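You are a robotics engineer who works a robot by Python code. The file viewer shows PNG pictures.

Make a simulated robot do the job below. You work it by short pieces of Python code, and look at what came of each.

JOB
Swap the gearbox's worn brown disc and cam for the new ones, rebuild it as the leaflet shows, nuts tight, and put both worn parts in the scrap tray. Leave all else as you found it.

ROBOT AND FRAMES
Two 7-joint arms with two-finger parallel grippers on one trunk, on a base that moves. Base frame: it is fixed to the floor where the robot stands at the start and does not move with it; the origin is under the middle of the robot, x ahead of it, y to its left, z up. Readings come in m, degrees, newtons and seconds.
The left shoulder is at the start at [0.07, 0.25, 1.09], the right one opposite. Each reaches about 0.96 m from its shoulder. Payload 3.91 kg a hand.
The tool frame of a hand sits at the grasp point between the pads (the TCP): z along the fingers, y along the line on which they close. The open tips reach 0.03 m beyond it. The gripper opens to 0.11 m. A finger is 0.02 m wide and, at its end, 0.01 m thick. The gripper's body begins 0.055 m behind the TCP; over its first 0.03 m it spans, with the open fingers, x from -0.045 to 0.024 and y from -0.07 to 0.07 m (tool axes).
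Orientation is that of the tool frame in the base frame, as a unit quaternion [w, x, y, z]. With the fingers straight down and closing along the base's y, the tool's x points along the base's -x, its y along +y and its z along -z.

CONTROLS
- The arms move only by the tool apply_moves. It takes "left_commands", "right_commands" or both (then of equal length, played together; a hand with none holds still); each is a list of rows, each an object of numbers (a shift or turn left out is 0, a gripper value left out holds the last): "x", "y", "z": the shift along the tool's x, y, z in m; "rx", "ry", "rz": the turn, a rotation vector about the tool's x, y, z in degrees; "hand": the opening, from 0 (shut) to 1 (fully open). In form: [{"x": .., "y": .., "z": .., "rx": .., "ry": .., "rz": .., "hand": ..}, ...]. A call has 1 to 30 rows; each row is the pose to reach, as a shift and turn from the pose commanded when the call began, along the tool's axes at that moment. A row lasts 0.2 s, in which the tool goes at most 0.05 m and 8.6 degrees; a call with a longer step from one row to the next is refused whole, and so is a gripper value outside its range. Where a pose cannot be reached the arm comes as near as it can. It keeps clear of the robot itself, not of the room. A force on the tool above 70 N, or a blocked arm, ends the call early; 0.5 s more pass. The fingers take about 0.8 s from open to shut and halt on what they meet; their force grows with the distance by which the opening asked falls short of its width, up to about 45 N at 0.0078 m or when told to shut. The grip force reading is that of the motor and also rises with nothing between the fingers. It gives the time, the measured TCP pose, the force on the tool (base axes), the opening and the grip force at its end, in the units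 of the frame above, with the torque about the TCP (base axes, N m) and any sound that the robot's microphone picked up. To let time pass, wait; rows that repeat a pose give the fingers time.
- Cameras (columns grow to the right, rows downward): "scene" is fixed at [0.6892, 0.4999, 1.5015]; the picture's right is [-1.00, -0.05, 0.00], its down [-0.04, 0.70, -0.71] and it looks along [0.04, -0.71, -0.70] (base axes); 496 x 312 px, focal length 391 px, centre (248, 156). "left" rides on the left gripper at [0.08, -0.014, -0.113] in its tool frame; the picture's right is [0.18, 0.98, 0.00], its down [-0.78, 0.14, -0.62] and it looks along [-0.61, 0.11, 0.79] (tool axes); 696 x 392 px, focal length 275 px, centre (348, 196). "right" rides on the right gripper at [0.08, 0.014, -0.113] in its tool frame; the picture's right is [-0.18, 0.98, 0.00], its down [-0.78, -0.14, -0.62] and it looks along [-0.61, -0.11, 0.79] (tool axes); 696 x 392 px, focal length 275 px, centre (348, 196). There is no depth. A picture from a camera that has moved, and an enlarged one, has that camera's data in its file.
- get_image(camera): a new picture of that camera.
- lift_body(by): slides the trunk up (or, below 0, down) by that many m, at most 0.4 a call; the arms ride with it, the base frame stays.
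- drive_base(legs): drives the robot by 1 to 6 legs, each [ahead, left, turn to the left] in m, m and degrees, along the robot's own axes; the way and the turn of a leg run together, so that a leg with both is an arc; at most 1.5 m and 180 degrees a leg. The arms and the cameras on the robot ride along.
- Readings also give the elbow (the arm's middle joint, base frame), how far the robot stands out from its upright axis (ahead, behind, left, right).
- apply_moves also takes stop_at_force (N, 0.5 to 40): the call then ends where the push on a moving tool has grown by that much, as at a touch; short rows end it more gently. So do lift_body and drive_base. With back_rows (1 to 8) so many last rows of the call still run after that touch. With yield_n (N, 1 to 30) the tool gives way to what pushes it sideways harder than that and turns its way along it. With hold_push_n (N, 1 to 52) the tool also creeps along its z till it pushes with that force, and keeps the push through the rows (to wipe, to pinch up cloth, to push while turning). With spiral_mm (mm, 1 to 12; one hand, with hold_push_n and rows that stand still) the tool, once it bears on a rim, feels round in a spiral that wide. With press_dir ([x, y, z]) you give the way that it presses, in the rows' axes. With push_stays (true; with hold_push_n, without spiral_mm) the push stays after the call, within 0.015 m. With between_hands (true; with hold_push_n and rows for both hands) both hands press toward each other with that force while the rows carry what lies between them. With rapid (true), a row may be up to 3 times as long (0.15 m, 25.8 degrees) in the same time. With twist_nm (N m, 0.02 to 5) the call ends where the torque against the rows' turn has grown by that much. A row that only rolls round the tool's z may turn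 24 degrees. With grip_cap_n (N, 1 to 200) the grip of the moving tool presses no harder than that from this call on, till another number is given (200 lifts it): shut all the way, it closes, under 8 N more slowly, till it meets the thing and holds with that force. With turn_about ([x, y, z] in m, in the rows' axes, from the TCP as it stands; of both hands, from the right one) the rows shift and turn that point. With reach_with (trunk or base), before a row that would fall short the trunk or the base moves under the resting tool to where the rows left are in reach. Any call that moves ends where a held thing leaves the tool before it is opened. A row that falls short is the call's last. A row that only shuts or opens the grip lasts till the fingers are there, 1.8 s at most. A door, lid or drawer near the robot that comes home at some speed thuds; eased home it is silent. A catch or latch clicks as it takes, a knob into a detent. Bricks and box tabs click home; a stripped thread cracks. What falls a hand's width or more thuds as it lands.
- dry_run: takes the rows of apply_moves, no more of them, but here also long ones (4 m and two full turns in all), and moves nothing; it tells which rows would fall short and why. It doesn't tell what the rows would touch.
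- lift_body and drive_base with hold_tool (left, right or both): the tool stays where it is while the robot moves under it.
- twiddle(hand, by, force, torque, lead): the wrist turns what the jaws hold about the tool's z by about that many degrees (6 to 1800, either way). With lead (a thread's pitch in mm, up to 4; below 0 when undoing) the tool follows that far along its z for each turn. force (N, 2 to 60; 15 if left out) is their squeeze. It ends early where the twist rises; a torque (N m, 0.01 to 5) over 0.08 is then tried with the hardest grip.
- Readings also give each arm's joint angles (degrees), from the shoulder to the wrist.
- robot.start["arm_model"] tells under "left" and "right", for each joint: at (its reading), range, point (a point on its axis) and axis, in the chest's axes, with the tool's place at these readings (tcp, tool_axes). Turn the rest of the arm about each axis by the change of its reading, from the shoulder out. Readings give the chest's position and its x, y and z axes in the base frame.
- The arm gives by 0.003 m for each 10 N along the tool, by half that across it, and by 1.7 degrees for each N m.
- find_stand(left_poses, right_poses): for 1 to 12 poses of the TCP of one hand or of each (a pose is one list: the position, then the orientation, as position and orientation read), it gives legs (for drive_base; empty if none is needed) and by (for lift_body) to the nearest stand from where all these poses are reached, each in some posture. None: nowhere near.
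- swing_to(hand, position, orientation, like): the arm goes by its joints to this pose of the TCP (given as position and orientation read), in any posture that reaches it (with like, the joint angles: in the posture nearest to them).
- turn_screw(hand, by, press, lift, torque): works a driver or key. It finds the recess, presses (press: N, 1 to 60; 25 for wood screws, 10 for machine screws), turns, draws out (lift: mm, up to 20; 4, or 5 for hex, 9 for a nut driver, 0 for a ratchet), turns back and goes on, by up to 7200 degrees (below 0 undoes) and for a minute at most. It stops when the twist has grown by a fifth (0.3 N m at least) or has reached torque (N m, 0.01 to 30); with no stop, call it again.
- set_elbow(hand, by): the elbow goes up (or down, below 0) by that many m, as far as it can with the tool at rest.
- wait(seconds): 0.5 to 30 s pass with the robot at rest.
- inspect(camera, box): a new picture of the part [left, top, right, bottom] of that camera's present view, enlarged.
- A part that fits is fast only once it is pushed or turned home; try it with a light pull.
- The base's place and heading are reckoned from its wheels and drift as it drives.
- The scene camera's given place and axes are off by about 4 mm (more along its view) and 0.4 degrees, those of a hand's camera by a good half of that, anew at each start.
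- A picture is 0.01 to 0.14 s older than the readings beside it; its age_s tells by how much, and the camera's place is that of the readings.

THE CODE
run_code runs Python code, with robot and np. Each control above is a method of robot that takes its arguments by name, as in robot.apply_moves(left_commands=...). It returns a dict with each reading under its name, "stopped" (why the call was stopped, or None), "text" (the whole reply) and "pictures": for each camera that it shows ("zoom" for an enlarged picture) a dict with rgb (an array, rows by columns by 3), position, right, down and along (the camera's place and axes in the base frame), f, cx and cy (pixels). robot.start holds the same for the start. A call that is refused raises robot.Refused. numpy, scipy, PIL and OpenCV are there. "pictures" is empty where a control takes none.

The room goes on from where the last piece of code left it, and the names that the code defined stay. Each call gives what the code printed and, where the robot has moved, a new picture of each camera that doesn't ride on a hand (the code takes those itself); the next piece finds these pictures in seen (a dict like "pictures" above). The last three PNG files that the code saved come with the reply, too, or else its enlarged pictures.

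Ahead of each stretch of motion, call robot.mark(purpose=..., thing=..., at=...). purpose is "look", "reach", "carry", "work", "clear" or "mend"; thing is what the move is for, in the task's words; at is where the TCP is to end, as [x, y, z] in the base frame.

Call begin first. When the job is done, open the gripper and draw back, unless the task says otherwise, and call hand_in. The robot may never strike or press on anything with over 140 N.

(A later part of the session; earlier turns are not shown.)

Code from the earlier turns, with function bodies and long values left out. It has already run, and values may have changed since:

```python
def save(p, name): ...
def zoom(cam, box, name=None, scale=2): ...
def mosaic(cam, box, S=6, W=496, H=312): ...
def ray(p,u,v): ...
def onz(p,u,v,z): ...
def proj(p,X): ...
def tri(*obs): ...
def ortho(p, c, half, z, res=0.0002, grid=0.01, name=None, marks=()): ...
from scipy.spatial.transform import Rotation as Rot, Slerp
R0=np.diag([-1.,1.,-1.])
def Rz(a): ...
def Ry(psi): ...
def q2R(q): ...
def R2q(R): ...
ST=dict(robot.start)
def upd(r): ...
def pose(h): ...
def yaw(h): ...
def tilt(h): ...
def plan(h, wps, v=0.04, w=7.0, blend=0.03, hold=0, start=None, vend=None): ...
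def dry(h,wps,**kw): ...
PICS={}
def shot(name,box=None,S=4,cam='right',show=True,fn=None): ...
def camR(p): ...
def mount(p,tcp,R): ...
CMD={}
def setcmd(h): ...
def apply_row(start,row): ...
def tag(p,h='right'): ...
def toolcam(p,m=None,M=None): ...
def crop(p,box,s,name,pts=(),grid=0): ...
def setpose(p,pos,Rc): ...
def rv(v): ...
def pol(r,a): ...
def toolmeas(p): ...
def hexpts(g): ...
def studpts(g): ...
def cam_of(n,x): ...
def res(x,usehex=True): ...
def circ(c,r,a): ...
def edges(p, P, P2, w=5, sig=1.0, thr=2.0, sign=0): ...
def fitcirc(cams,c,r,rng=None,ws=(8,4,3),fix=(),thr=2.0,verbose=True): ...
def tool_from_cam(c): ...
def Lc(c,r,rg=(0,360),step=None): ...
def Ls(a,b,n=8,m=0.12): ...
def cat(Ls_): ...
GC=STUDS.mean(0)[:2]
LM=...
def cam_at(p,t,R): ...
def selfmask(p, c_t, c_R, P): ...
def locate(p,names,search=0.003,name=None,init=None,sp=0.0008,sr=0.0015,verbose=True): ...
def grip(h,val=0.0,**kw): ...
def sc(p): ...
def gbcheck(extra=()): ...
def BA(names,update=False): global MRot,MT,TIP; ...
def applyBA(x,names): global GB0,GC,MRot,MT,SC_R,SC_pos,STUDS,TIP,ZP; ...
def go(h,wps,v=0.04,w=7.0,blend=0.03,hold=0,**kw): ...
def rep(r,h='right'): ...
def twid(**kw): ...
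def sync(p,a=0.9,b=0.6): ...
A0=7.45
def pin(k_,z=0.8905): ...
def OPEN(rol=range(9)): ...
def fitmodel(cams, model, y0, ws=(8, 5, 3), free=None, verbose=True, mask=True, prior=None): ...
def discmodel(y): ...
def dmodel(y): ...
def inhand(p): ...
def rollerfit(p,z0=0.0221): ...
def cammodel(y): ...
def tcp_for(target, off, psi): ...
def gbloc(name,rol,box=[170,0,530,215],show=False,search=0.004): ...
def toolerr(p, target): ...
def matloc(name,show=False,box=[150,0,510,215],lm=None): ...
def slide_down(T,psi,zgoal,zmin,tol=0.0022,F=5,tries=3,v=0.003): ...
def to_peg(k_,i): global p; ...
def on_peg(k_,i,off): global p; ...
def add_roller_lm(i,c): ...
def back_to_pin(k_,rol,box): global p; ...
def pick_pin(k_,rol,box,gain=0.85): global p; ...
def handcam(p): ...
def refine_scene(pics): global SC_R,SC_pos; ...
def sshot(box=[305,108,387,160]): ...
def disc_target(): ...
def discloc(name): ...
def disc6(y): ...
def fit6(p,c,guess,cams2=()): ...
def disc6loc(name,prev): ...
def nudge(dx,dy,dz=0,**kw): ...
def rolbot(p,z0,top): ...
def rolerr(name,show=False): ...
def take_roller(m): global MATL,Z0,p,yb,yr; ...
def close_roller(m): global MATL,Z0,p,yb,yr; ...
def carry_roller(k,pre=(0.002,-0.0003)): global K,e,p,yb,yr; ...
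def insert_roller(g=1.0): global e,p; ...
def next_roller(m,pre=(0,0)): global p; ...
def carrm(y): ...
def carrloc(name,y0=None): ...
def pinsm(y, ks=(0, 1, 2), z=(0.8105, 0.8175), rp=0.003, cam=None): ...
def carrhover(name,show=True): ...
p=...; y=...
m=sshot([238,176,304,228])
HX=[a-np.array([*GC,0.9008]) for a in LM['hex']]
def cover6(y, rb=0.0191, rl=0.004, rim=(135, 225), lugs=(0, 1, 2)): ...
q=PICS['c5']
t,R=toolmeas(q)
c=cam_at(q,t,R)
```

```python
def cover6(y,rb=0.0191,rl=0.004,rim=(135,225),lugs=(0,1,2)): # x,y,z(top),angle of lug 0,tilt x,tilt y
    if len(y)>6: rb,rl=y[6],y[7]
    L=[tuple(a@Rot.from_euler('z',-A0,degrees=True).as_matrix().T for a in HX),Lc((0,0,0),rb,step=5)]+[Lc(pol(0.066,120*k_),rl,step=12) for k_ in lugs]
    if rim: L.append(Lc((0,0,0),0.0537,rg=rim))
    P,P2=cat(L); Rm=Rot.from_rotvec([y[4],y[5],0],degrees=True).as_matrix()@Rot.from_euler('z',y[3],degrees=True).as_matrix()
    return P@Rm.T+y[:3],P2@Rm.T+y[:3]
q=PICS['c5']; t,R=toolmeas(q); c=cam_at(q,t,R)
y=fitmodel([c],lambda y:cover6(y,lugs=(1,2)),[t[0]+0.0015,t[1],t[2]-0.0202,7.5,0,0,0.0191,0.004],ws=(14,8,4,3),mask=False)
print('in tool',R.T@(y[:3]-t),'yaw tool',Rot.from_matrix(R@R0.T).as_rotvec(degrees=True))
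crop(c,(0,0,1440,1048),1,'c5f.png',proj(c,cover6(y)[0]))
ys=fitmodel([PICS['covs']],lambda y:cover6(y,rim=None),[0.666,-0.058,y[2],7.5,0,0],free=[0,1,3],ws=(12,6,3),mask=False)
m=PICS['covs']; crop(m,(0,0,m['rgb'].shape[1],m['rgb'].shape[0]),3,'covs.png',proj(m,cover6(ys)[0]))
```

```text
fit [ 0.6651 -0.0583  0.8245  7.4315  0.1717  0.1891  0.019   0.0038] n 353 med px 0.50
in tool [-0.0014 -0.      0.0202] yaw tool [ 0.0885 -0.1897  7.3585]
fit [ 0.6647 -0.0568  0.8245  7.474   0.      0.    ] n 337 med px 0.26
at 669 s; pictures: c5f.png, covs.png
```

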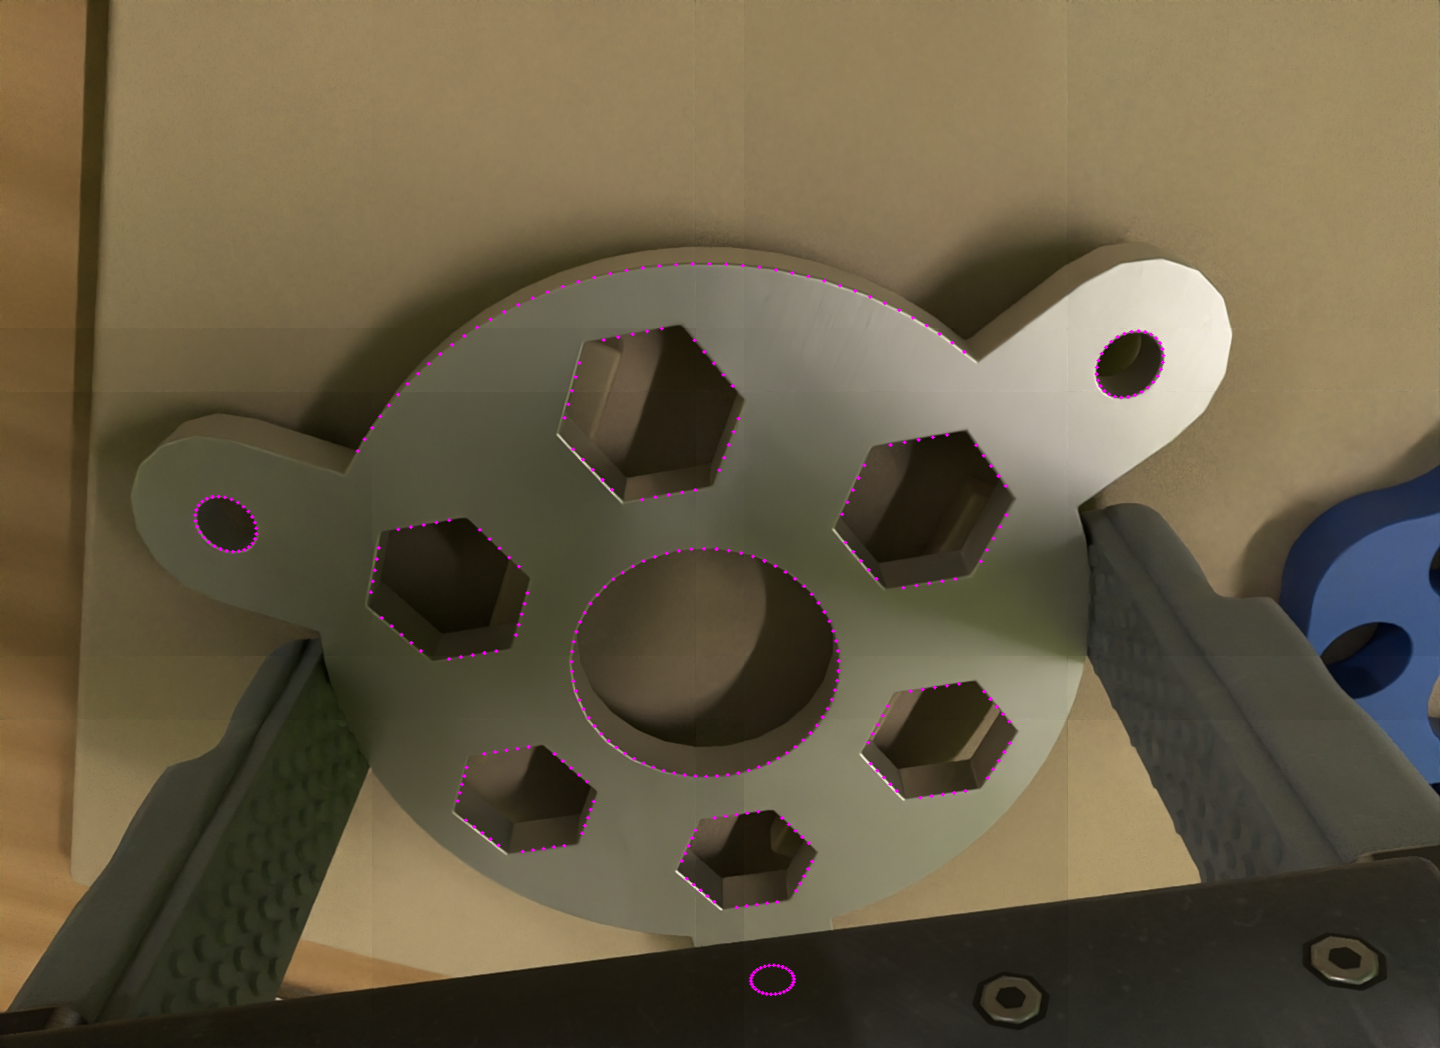

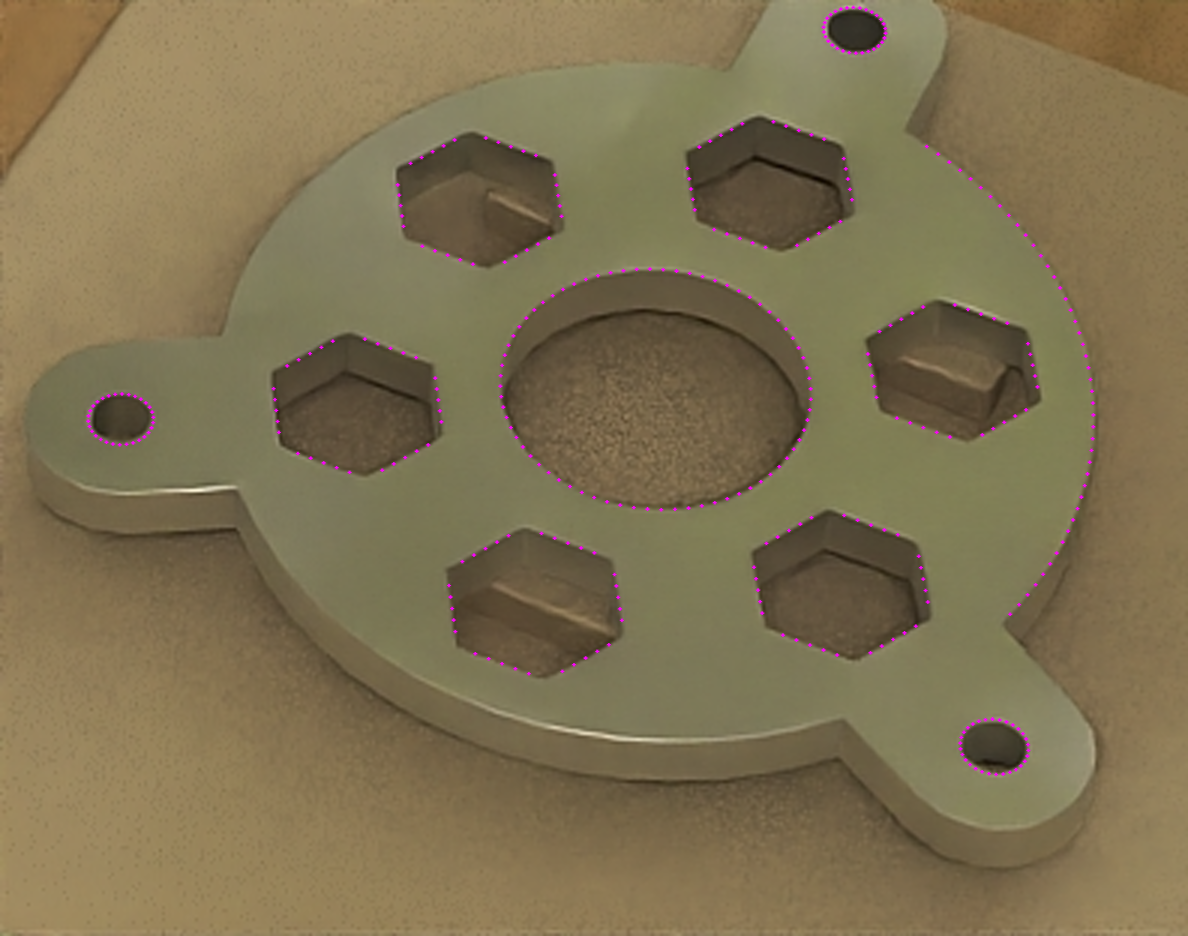

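```python
CV=np.array([0.665,-0.0578]); t,R=CMD['right']
robot.mark(purpose='reach',thing='cover',at=[*CV,0.8447])
go('right',[((t[0],t[1],0.985),7.2,0.024),((0.60,-0.13,0.97),7.4,0.11),((*CV,0.90),7.45,0.11),((*CV,0.859),7.45,0.11)],blend=0.03,v=0.04)
def covloc(name,y0=None,show=True):
    p=shot(name,[170,20,530,235],S=4,show=False); t,R=toolmeas(p); c=cam_at(p,t,R)
    y=fitmodel([c],lambda y:cover6(y,0.019,0.0038,lugs=(1,2)),y0 if y0 is not None else [*CV,0.8245,7.45,0,0],ws=(22,12,6,3),mask=False)
    print('cover in tool mm',(R.T@(y[:3]-t)*1e3).round(2),'world',((y[:3]-t)*1e3).round(2),'dyaw',round(y[3]-Rot.from_matrix(R@R0.T).as_rotvec(degrees=True)[2],2))
    if show: crop(c,(0,0,c['rgb'].shape[1],c['rgb'].shape[0]),1,name+'.png',proj(c,cover6(y)[0]))
    return p,y
p,y=covloc('cv1')
```

```text
t 672.3 | p [ 0.6648 -0.0584  0.8586] yaw 7.57 tilt [0.11 0.01] F [-0.3, -0.5, 0.6] T [-0.03, 0.01, 0.0] open 0.11 gf 0.1
    meas-cmd mm [-0.2 -0.6 -0.4] deg [-0.01  0.11  0.12]
fit [ 0.6656 -0.0586  0.8244  7.4613  0.2799  0.1628] n 354 med px 0.51
cover in tool mm [-0.56 -0.22 34.34] world [  0.51  -0.15 -34.34] dyaw -0.09
at 672 s; pictures: scene, cv1.png
```

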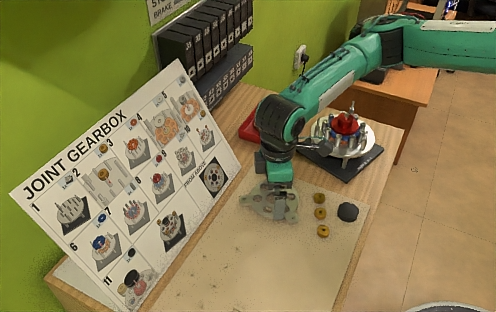

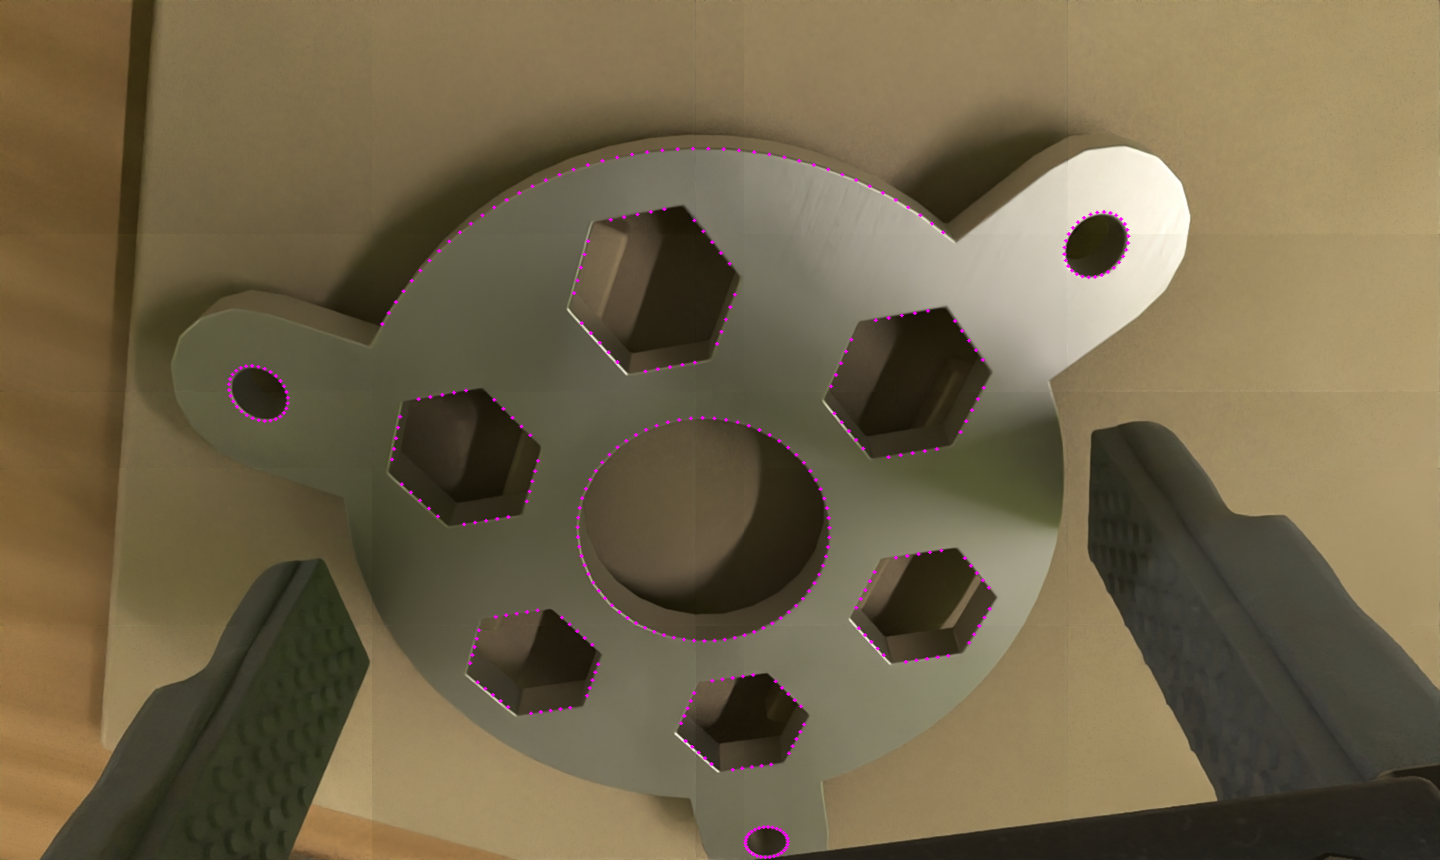

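```python
r=nudge(0.3,0,-14.0,v=0.005,stop_at_force=4)
p,y=covloc('cv2',y0=[y[0],y[1],y[2],y[3],0,0],show=False)
t,R=toolmeas(p); o=R.T@(y[:3]-t)
if not r['stopped'] and abs(o[0])<0.002 and 0.018<o[2]<0.022:
    grip('right',0.0,grip_cap_n=200)
    p,y=covloc('cv3',y0=[y[0],y[1],y[2],y[3],0,0])
else: save(p,'cv2.png')
```

```text
t 673.6 | p [ 0.6641 -0.058   0.8442] yaw 7.57 tilt [0.11 0.01] F [-0.5, -0.6, -0.3] T [-0.02, 0.0, 0.03] open 0.11 gf 0.2
    meas-cmd mm [-1.2 -0.2 -0.8] deg [-0.01  0.11  0.12]
fit [ 0.6646 -0.0582  0.8226  7.4635  0.2567  0.1662] n 351 med px 0.51
cover in tool mm [-0.59 -0.05 21.47] world [  0.55   0.01 -21.47] dyaw -0.1
t 674.7 | p [ 0.6639 -0.0582  0.8443] yaw 7.57 tilt [-0.01  0.11] F [0.6, 0.0, 0.5] T [-0.02, 0.02, 0.01] open 0.1066 gf 45.3
fit [ 0.6645 -0.0584  0.8235  7.44    0.2308  0.0373] n 353 med px 0.51
cover in tool mm [-0.7  -0.07 20.68] world [  0.7   -0.02 -20.68] dyaw -0.12
at 675 s; pictures: scene, cv3.png
```

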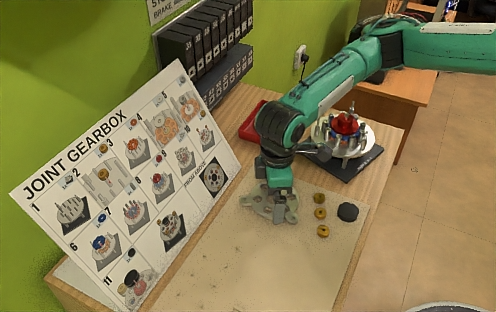

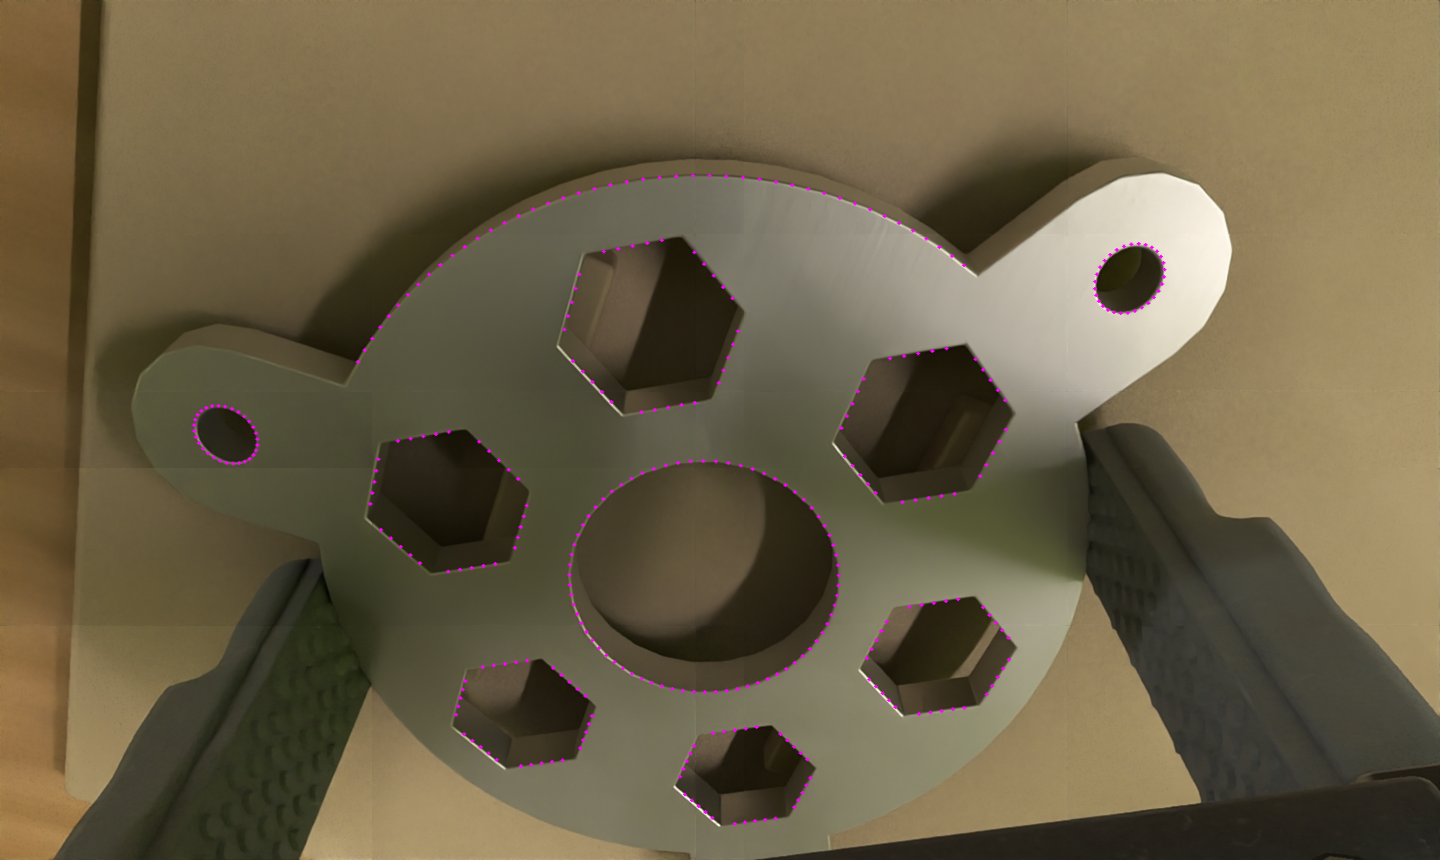

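```python
t,R=toolmeas(p); CVO=R.T@(y[:3]-t); CVY=y[3]-Rot.from_matrix(R@R0.T).as_rotvec(degrees=True)[2]
T=tcp_for(GC,CVO[:2],7.5)
robot.mark(purpose='carry',thing='cover',at=[*T,0.9216])
t,R=CMD['right']; T=T+[0.0012,-0.0008]
go('right',[((t[0],t[1],0.965),7.5),((0.60,-0.13,0.985),7.5),((*T,0.985),7.5),((*T,0.9475),7.5)],blend=0.025,v=0.03)
CAR=np.array([0.4991,-0.2395,0.8903])
LM['stub']=Lc(CAR+[0,0,0.0335],0.0047)
p=shot('cv4',[170,0,530,235],S=4,show=True)
m=sshot([305,103,387,155]); PICS['cvs4']=m; crop(m,(0,0,m['rgb'].shape[1],m['rgb'].shape[0]),3,'gb.png')
```

```text
t 676.8 | p [ 0.6331 -0.0926  0.9743] yaw 7.57 tilt [0.11 0.12] F [0.7, 0.5, 0.4] T [-0.01, 0.01, 0.05] open 0.0 gf 34.7
    stopped in row 9 (right hand): the held thing left the tool; the commanded pose is now the measured one
    meas-cmd mm [133.2 147.8  26.8] deg [-0.12  0.11  0.07]
    (cmd z reset)
at 677 s; pictures: scene, cv4.png, gb.png
```

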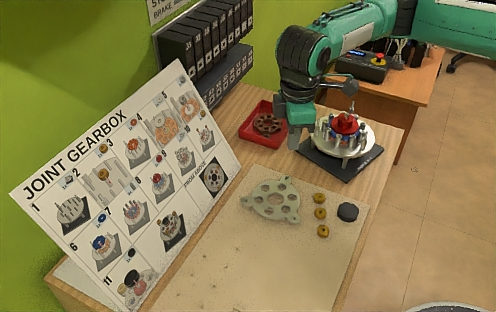

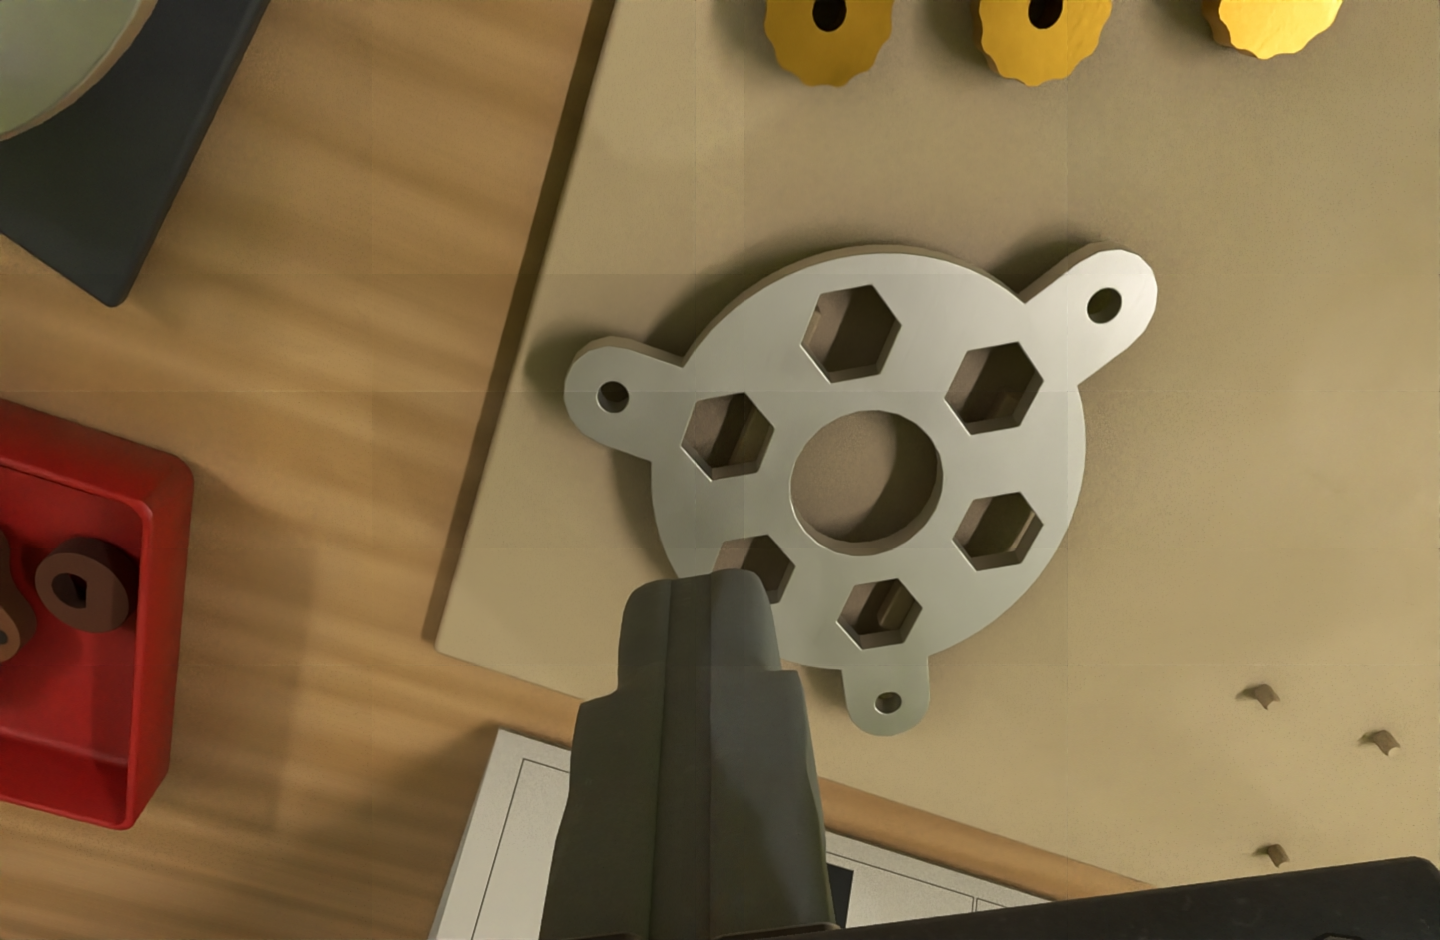

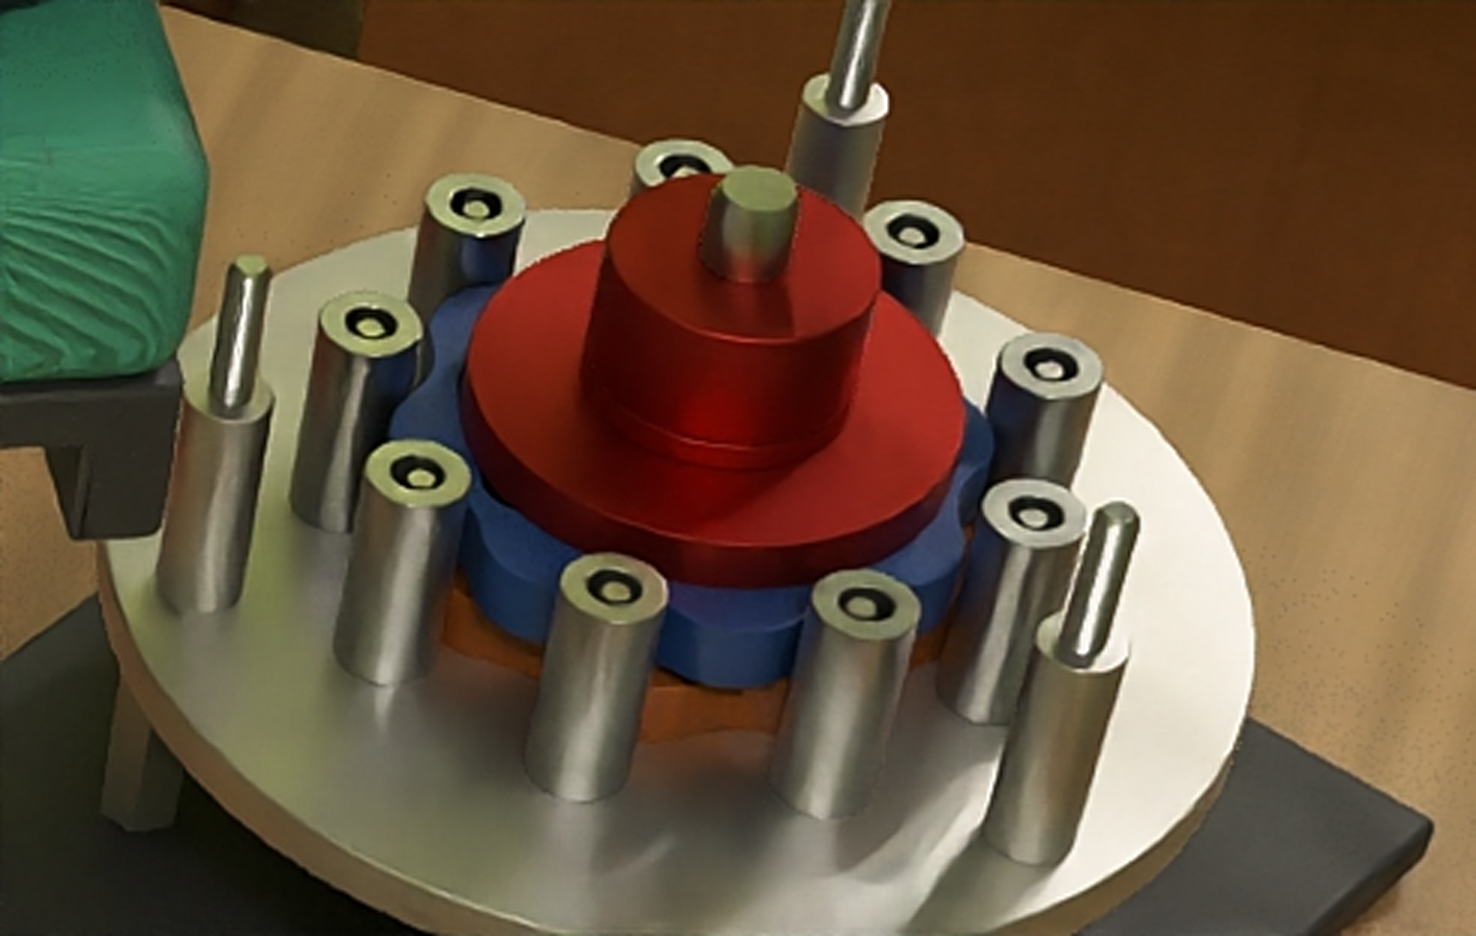

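```python
print(ST.get('text'))
CMD['right']=pose('right')
q=PICS['cv4']; t,R=toolmeas(q); c=cam_at(q,t,R)
best=None
m=sshot([236,172,306,228]); PICS['covs2']=m
for dx in(-0.006,-0.003,0):
  for dy in (-0.004,0,0.004):
    y=fitmodel([m],lambda y:cover6(y,0.019,0.0038,rim=None),[0.665+dx,-0.057+dy,0.8245,7.5,0,0],free=[0,1,3],ws=(12,6,3),mask=False,verbose=False)
    P,P2=cover6(y,0.019,0.0038,rim=None); qq,nn,ok=edges(m,P,P2,3); n_=(np.abs(((proj(m,P)-qq)*nn).sum(1))[ok]<0.6).sum()
    if best is None or n_>best[0]: best=(n_,y)
print(best); ys=best[1]
y=fitmodel([c],lambda y:cover6(y,0.019,0.0038),ys,ws=(14,8,4,3),mask=False)
crop(c,(0,0,c['rgb'].shape[1],c['rgb'].shape[0]),1,'cv4.png',proj(c,cover6(y)[0]))
crop(m,(0,0,m['rgb'].shape[1],m['rgb'].shape[0]),3,'covs.png',proj(m,cover6(ys)[0]))
```

```text
t: 676.8
left_position: [0.4754, 0.4437, 1.0795]
left_orientation: [0.0, 0.003, 1.0, -0.002]
left_force: [-0.2, 0.5, 0.1]
left_ft_torque: [-0.01, -0.02, 0.0]
left_opening: 0.1101
left_grip_force: 0.1
left_joint angles: [93.4, 65.0, -74.8, 133.5, 103.7, -101.9, 70.1]
left_elbow: [0.3292, 0.7814, 1.1903]
right_position: [0.6331, -0.0926, 0.9743]
right_orientation: [-0.001, -0.066, 0.998, -0.001]
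right_force: [0.7, 0.5, 0.4]
right_ft_torque: [-0.01, 0.01, 0.05]
right_opening: 0.0
right_grip_force: 34.7
right_joint angles: [74.5, 51.0, -70.9, 107.4, 82.5, -99.3, 46.3]
right_elbow: [0.3948, -0.3788, 1.1087]
right joints allow a turn about the tool's z of: [130.0, -210.0]
trunk travel left (down, up): [-0.609, 0.331]
robot x, y, heading: [0.0694, 0.1743, -0.1]
stands out: [0.618, 0.29, 0.678, 0.629]
chest position: [0.0753, 0.1745, 1.174]
chest axes: [[1.0, -0.0053, -0.0044], [0.0053, 1.0, -0.0008], [0.0044, 0.0008, 1.0]]
stopped in row 9 (right hand): the held thing left the tool; the commanded pose is now the measured one
(np.int64(305), array([ 0.6622, -0.0539,  0.8245,  7.9398,  0.    ,  0.    ]))
fit [ 0.662  -0.0559  0.8238  7.8735  0.1326  0.2929] n 378 med px 0.25
at 677 s; pictures: cv4.png, covs.png
```

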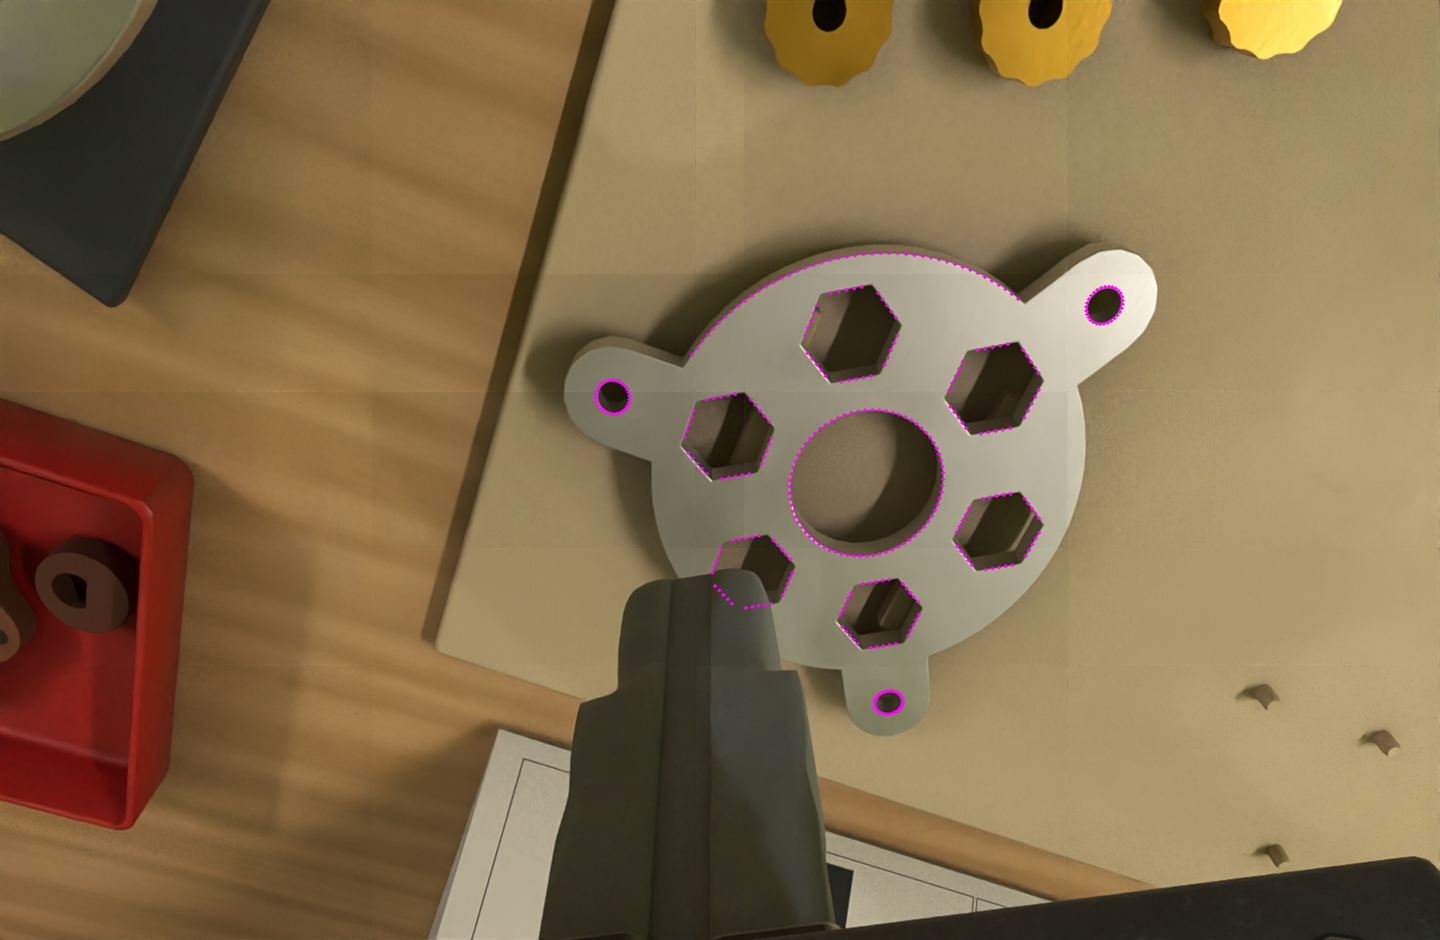

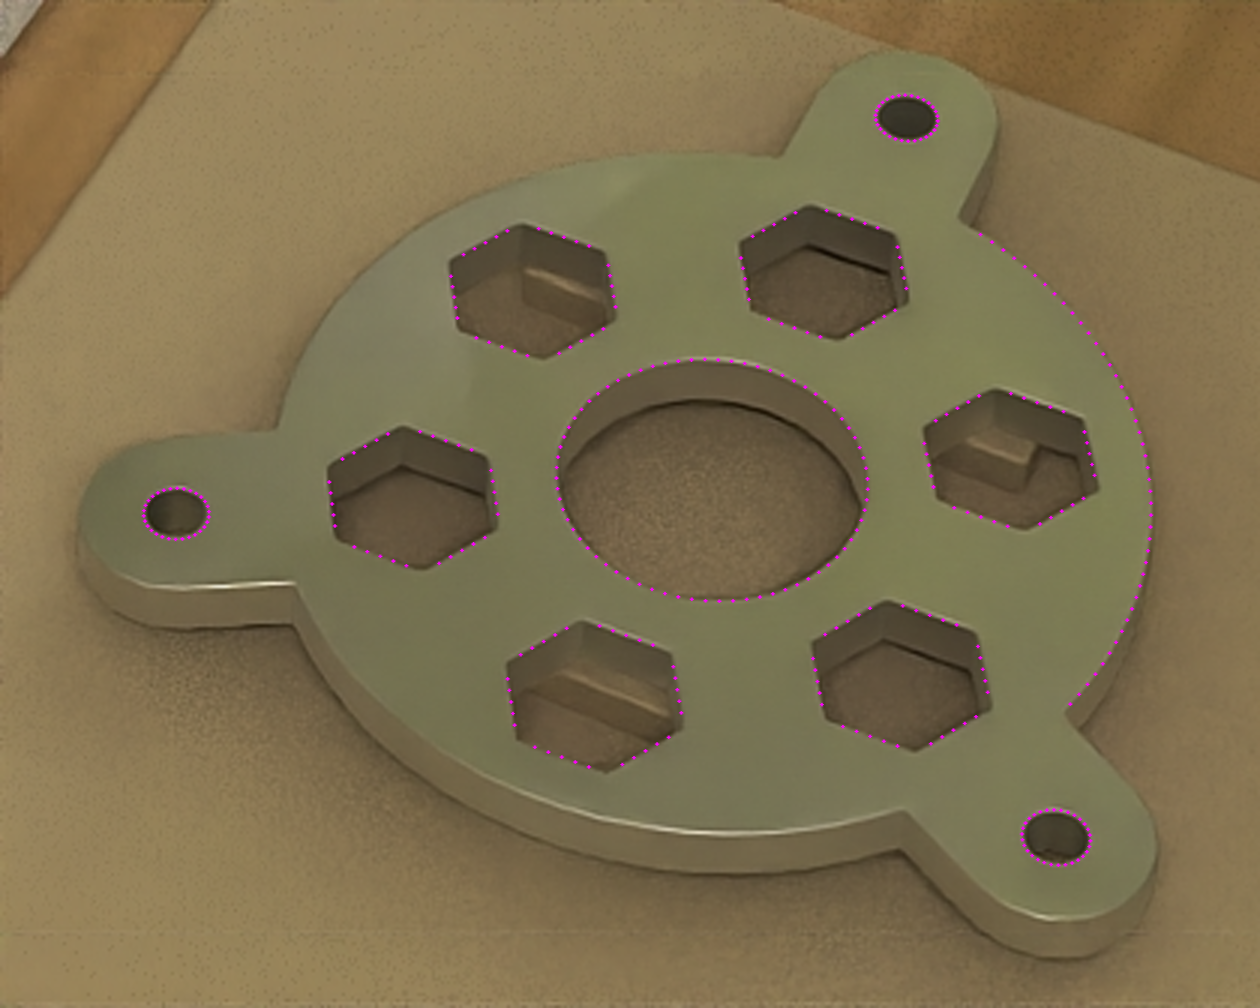

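```python
CV=np.array([0.6622,-0.0549]); 
robot.mark(purpose='mend',thing='cover',at=[*CV,0.8402])
CMD['right']=(pose('right')[0],Ry(7.5))
go('right',[((*CV,0.90),7.9,0.11),((*CV,0.859),7.9,0.11)],blend=0.02,v=0.03)
p,y=covloc('cv5',y0=[*CV,0.8245,7.9,0,0])
```

```text
t 678.5 | p [ 0.6604 -0.0559  0.8587] yaw 8.02 tilt [0.11 0.01] F [0.2, 0.1, 0.2] T [0.01, 0.02, -0.01] open 0.1099 gf 0.0
    meas-cmd mm [-1.8 -1.  -0.3] deg [-0.01  0.11  0.12]
fit [ 0.6627 -0.0558  0.824   7.8661  0.2485  0.1513] n 355 med px 0.51
cover in tool mm [-1.54  0.31 35.19] world [  1.38   0.49 -35.19] dyaw -0.17
at 679 s; pictures: scene, cv5.png
```

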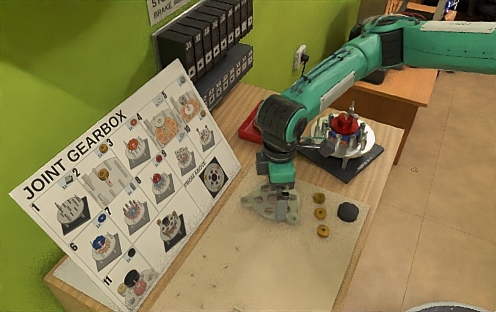

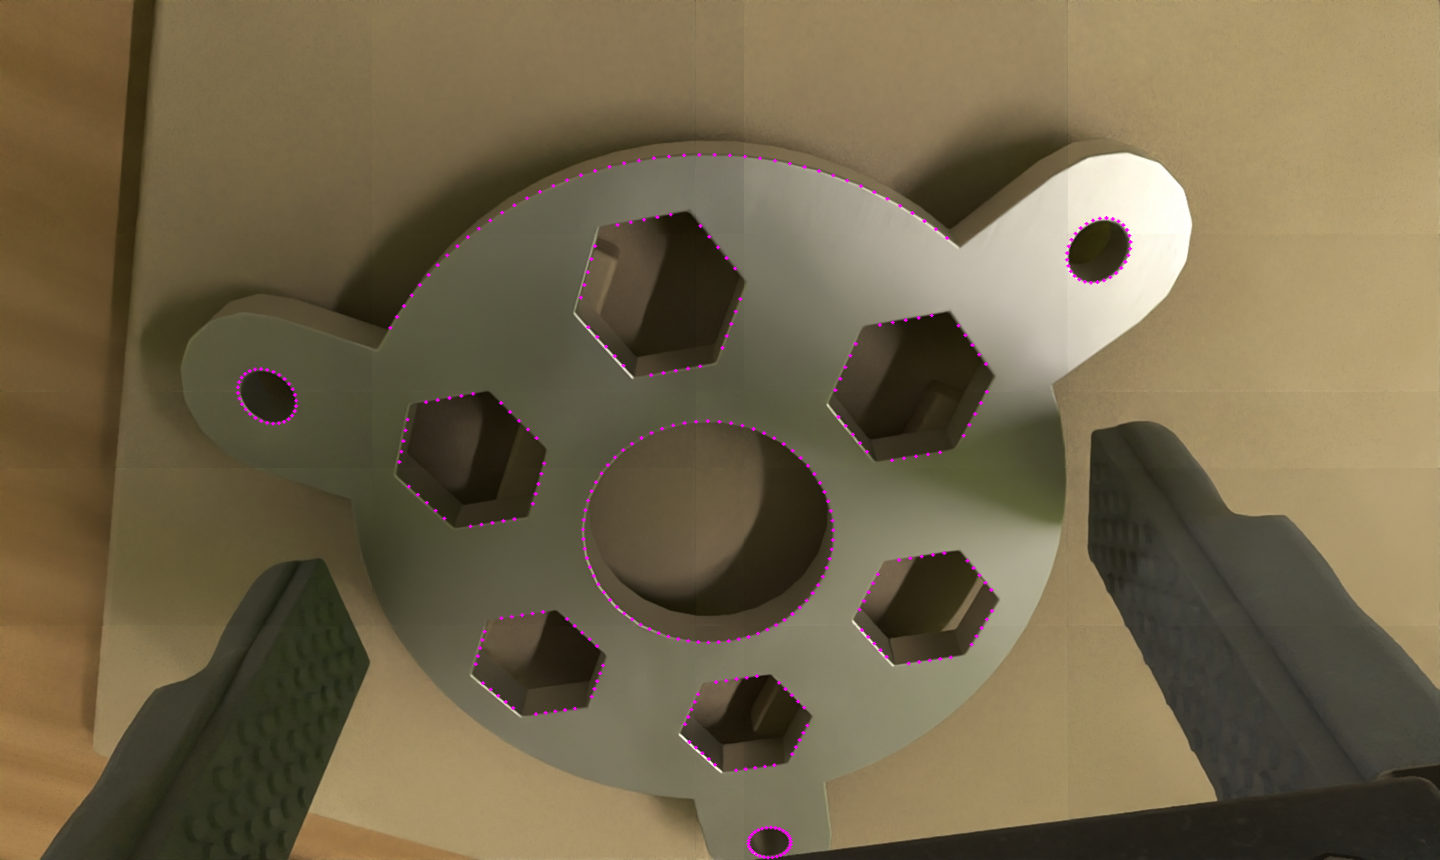

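```python
r=nudge(0.6,0.2,-19.3,v=0.005,stop_at_force=4)
p,y=covloc('cv6',y0=[y[0],y[1],y[2],y[3],0,0],show=False)
t,R=toolmeas(p); o=R.T@(y[:3]-t)
if not r['stopped'] and abs(o[0])<0.002 and 0.0145<o[2]<0.0175:
    grip('right',0.0,grip_cap_n=200)
    p,y=covloc('cv7',y0=[y[0],y[1],y[2],y[3],0,0])
else: save(p,'cv6.png')
```

```text
t 680.0 | p [ 0.6631 -0.0577  0.8415] yaw 8.02 tilt [-0. -0.] F [-0.1, -0.1, -0.8] T [-0.01, -0.04, 0.02] open 0.1099 gf 0.2
    meas-cmd mm [ 0.3 -3.   1.8] deg [0.   0.   0.12]
fit [ 0.663  -0.0557  0.8247  7.96    0.297   0.0936] n 354 med px 0.51
cover in tool mm [-0.45  1.04 17.14] world [  0.28   1.09 -17.14] dyaw -0.09
t 681.1 | p [ 0.6635 -0.0574  0.8413] yaw 8.26 tilt [-0.01  0.11] F [-0.2, -0.1, 0.4] T [0.04, 0.01, -0.01] open 0.1067 gf 44.8
fit [ 0.6635 -0.0565  0.8248  8.0844  0.2087  0.034 ] n 354 med px 0.51
cover in tool mm [-0.49 -0.06 16.76] world [  0.48  -0.01 -16.76] dyaw -0.1
at 681 s; pictures: scene, cv7.png
```

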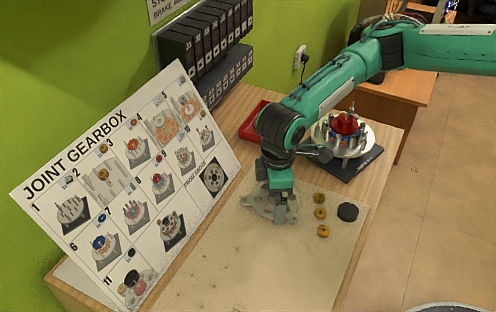

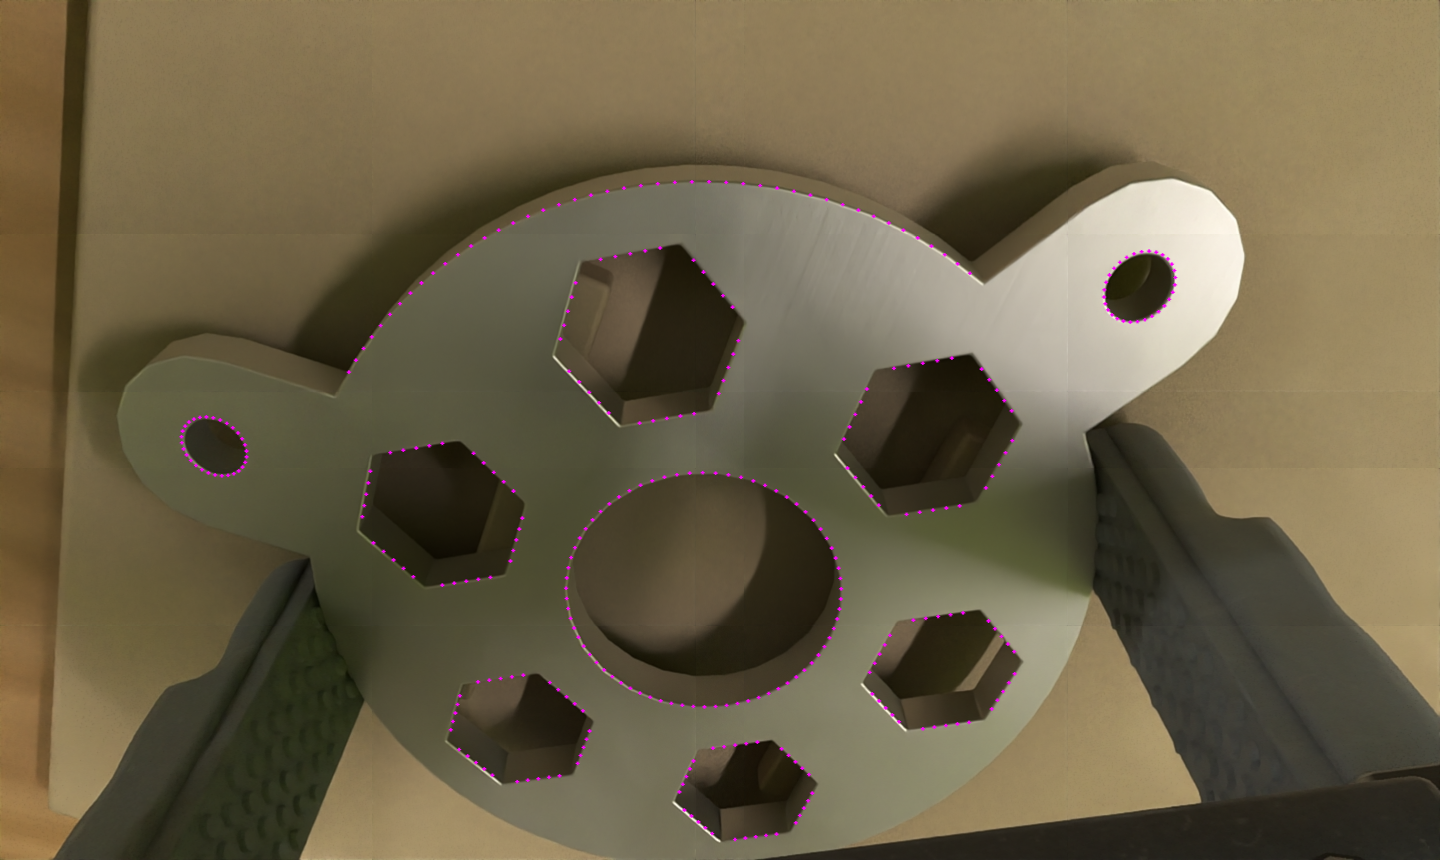

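```python
nudge(0,0,10,v=0.008)
p,y=covloc('cv8',y0=[y[0],y[1],y[2]+0.01,y[3],0,0],show=False)
r=upd(robot.wait(seconds=1.0)); rep(r)
p,y=covloc('cv9',y0=y)
```

```text
t 682.0 | p [ 0.6613 -0.0565  0.8489] yaw 8.26 tilt [-0.01  0.11] F [0.5, 0.0, -1.7] T [-0.03, 0.02, -0.03] open 0.1067 gf 45.1
    meas-cmd mm [-1.5 -1.8 -0.8] deg [-0.11 -0.01  0.36]
fit [ 0.6619 -0.0569  0.8325  8.1247  0.1498 -0.0337] n 355 med px 0.50
cover in tool mm [-0.49 -0.06 16.82] world [  0.5   -0.02 -16.82] dyaw -0.07
t 683.0 | p [ 0.6615 -0.0566  0.8492] yaw 8.26 tilt [-0.01  0.11] F [0.4, -0.1, -1.3] T [0.01, -0.01, -0.03] open 0.1067 gf 44.8
fit [ 0.6622 -0.057   0.8327  8.1087  0.1509 -0.0353] n 355 med px 0.50
cover in tool mm [-0.5  -0.05 16.82] world [  0.51  -0.01 -16.82] dyaw -0.07
at 683 s; pictures: scene, cv9.png
```

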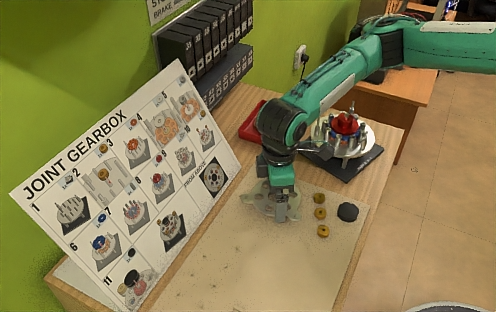

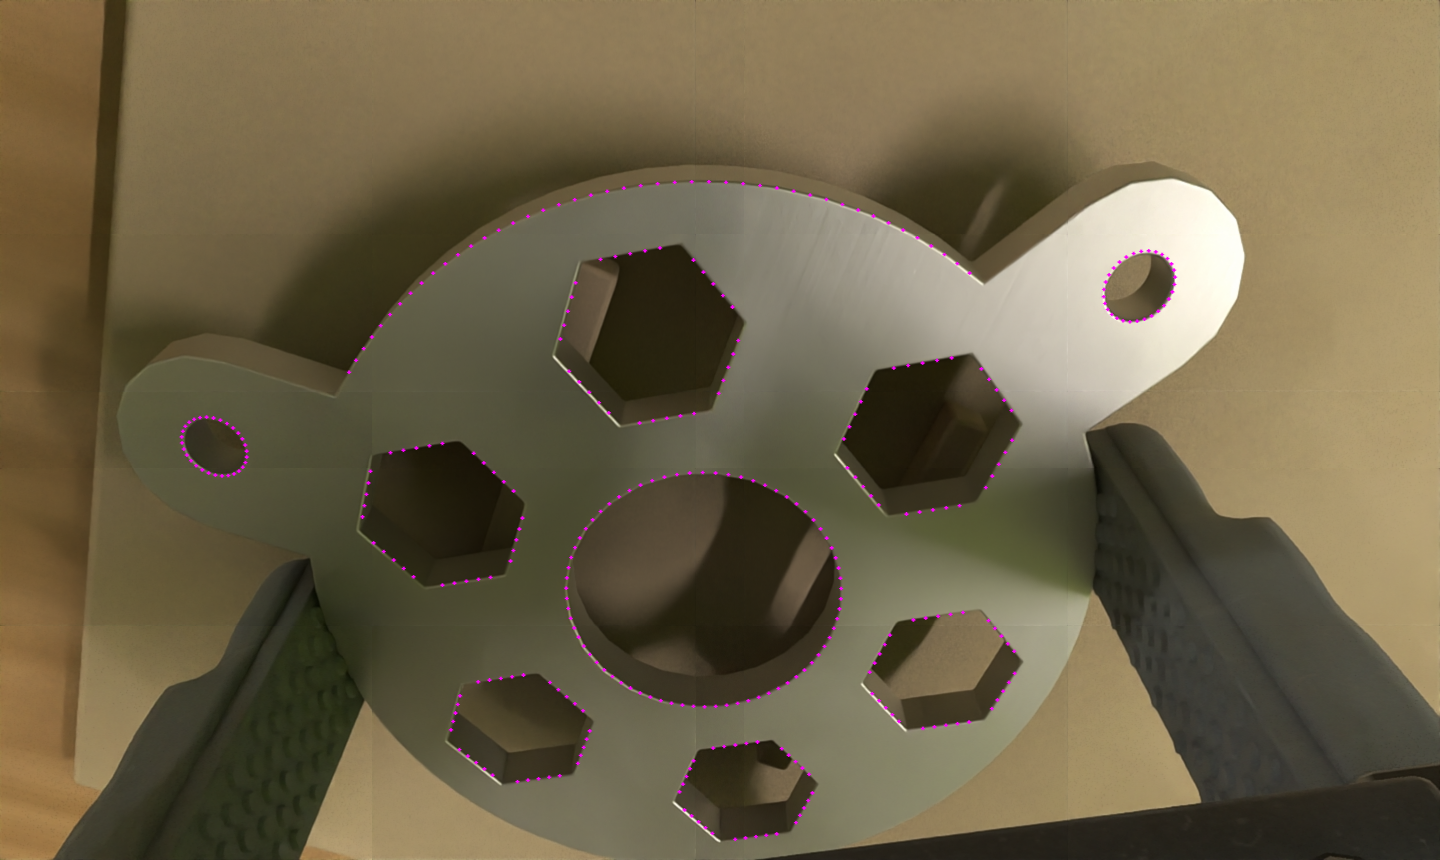

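```python
t,R=toolmeas(p); CVO=R.T@(y[:3]-t); CVY=y[3]-Rot.from_matrix(R@R0.T).as_rotvec(degrees=True)[2]
T=tcp_for(GC,CVO[:2],7.5)
robot.mark(purpose='carry',thing='cover',at=[*T,0.9177])
t,R=CMD['right']; T=T+[0.0012,-0.0008]
r=go('right',[((0.65,-0.075,0.90),7.7),((0.62,-0.11,0.968),7.5),((*T,0.972),7.45),((*T,0.9435),7.45)],blend=0.022,v=0.018)
p=shot('cv10',[170,0,530,235],S=4,show=True)
m=sshot([305,103,387,155]); PICS['cvs10']=m; crop(m,(0,0,m['rgb'].shape[1],m['rgb'].shape[0]),3,'gb.png')
```

```text
t 688.1 | p [ 0.4988 -0.2422  0.9438] yaw 7.57 tilt [0.11 0.01] F [-0.1, 0.5, -1.2] T [0.01, -0.01, 0.02] open 0.1067 gf 45.2
    meas-cmd mm [-1.3 -1.8  0.3] deg [-0.01  0.11  0.12]
at 688 s; pictures: scene, cv10.png, gb.png
```

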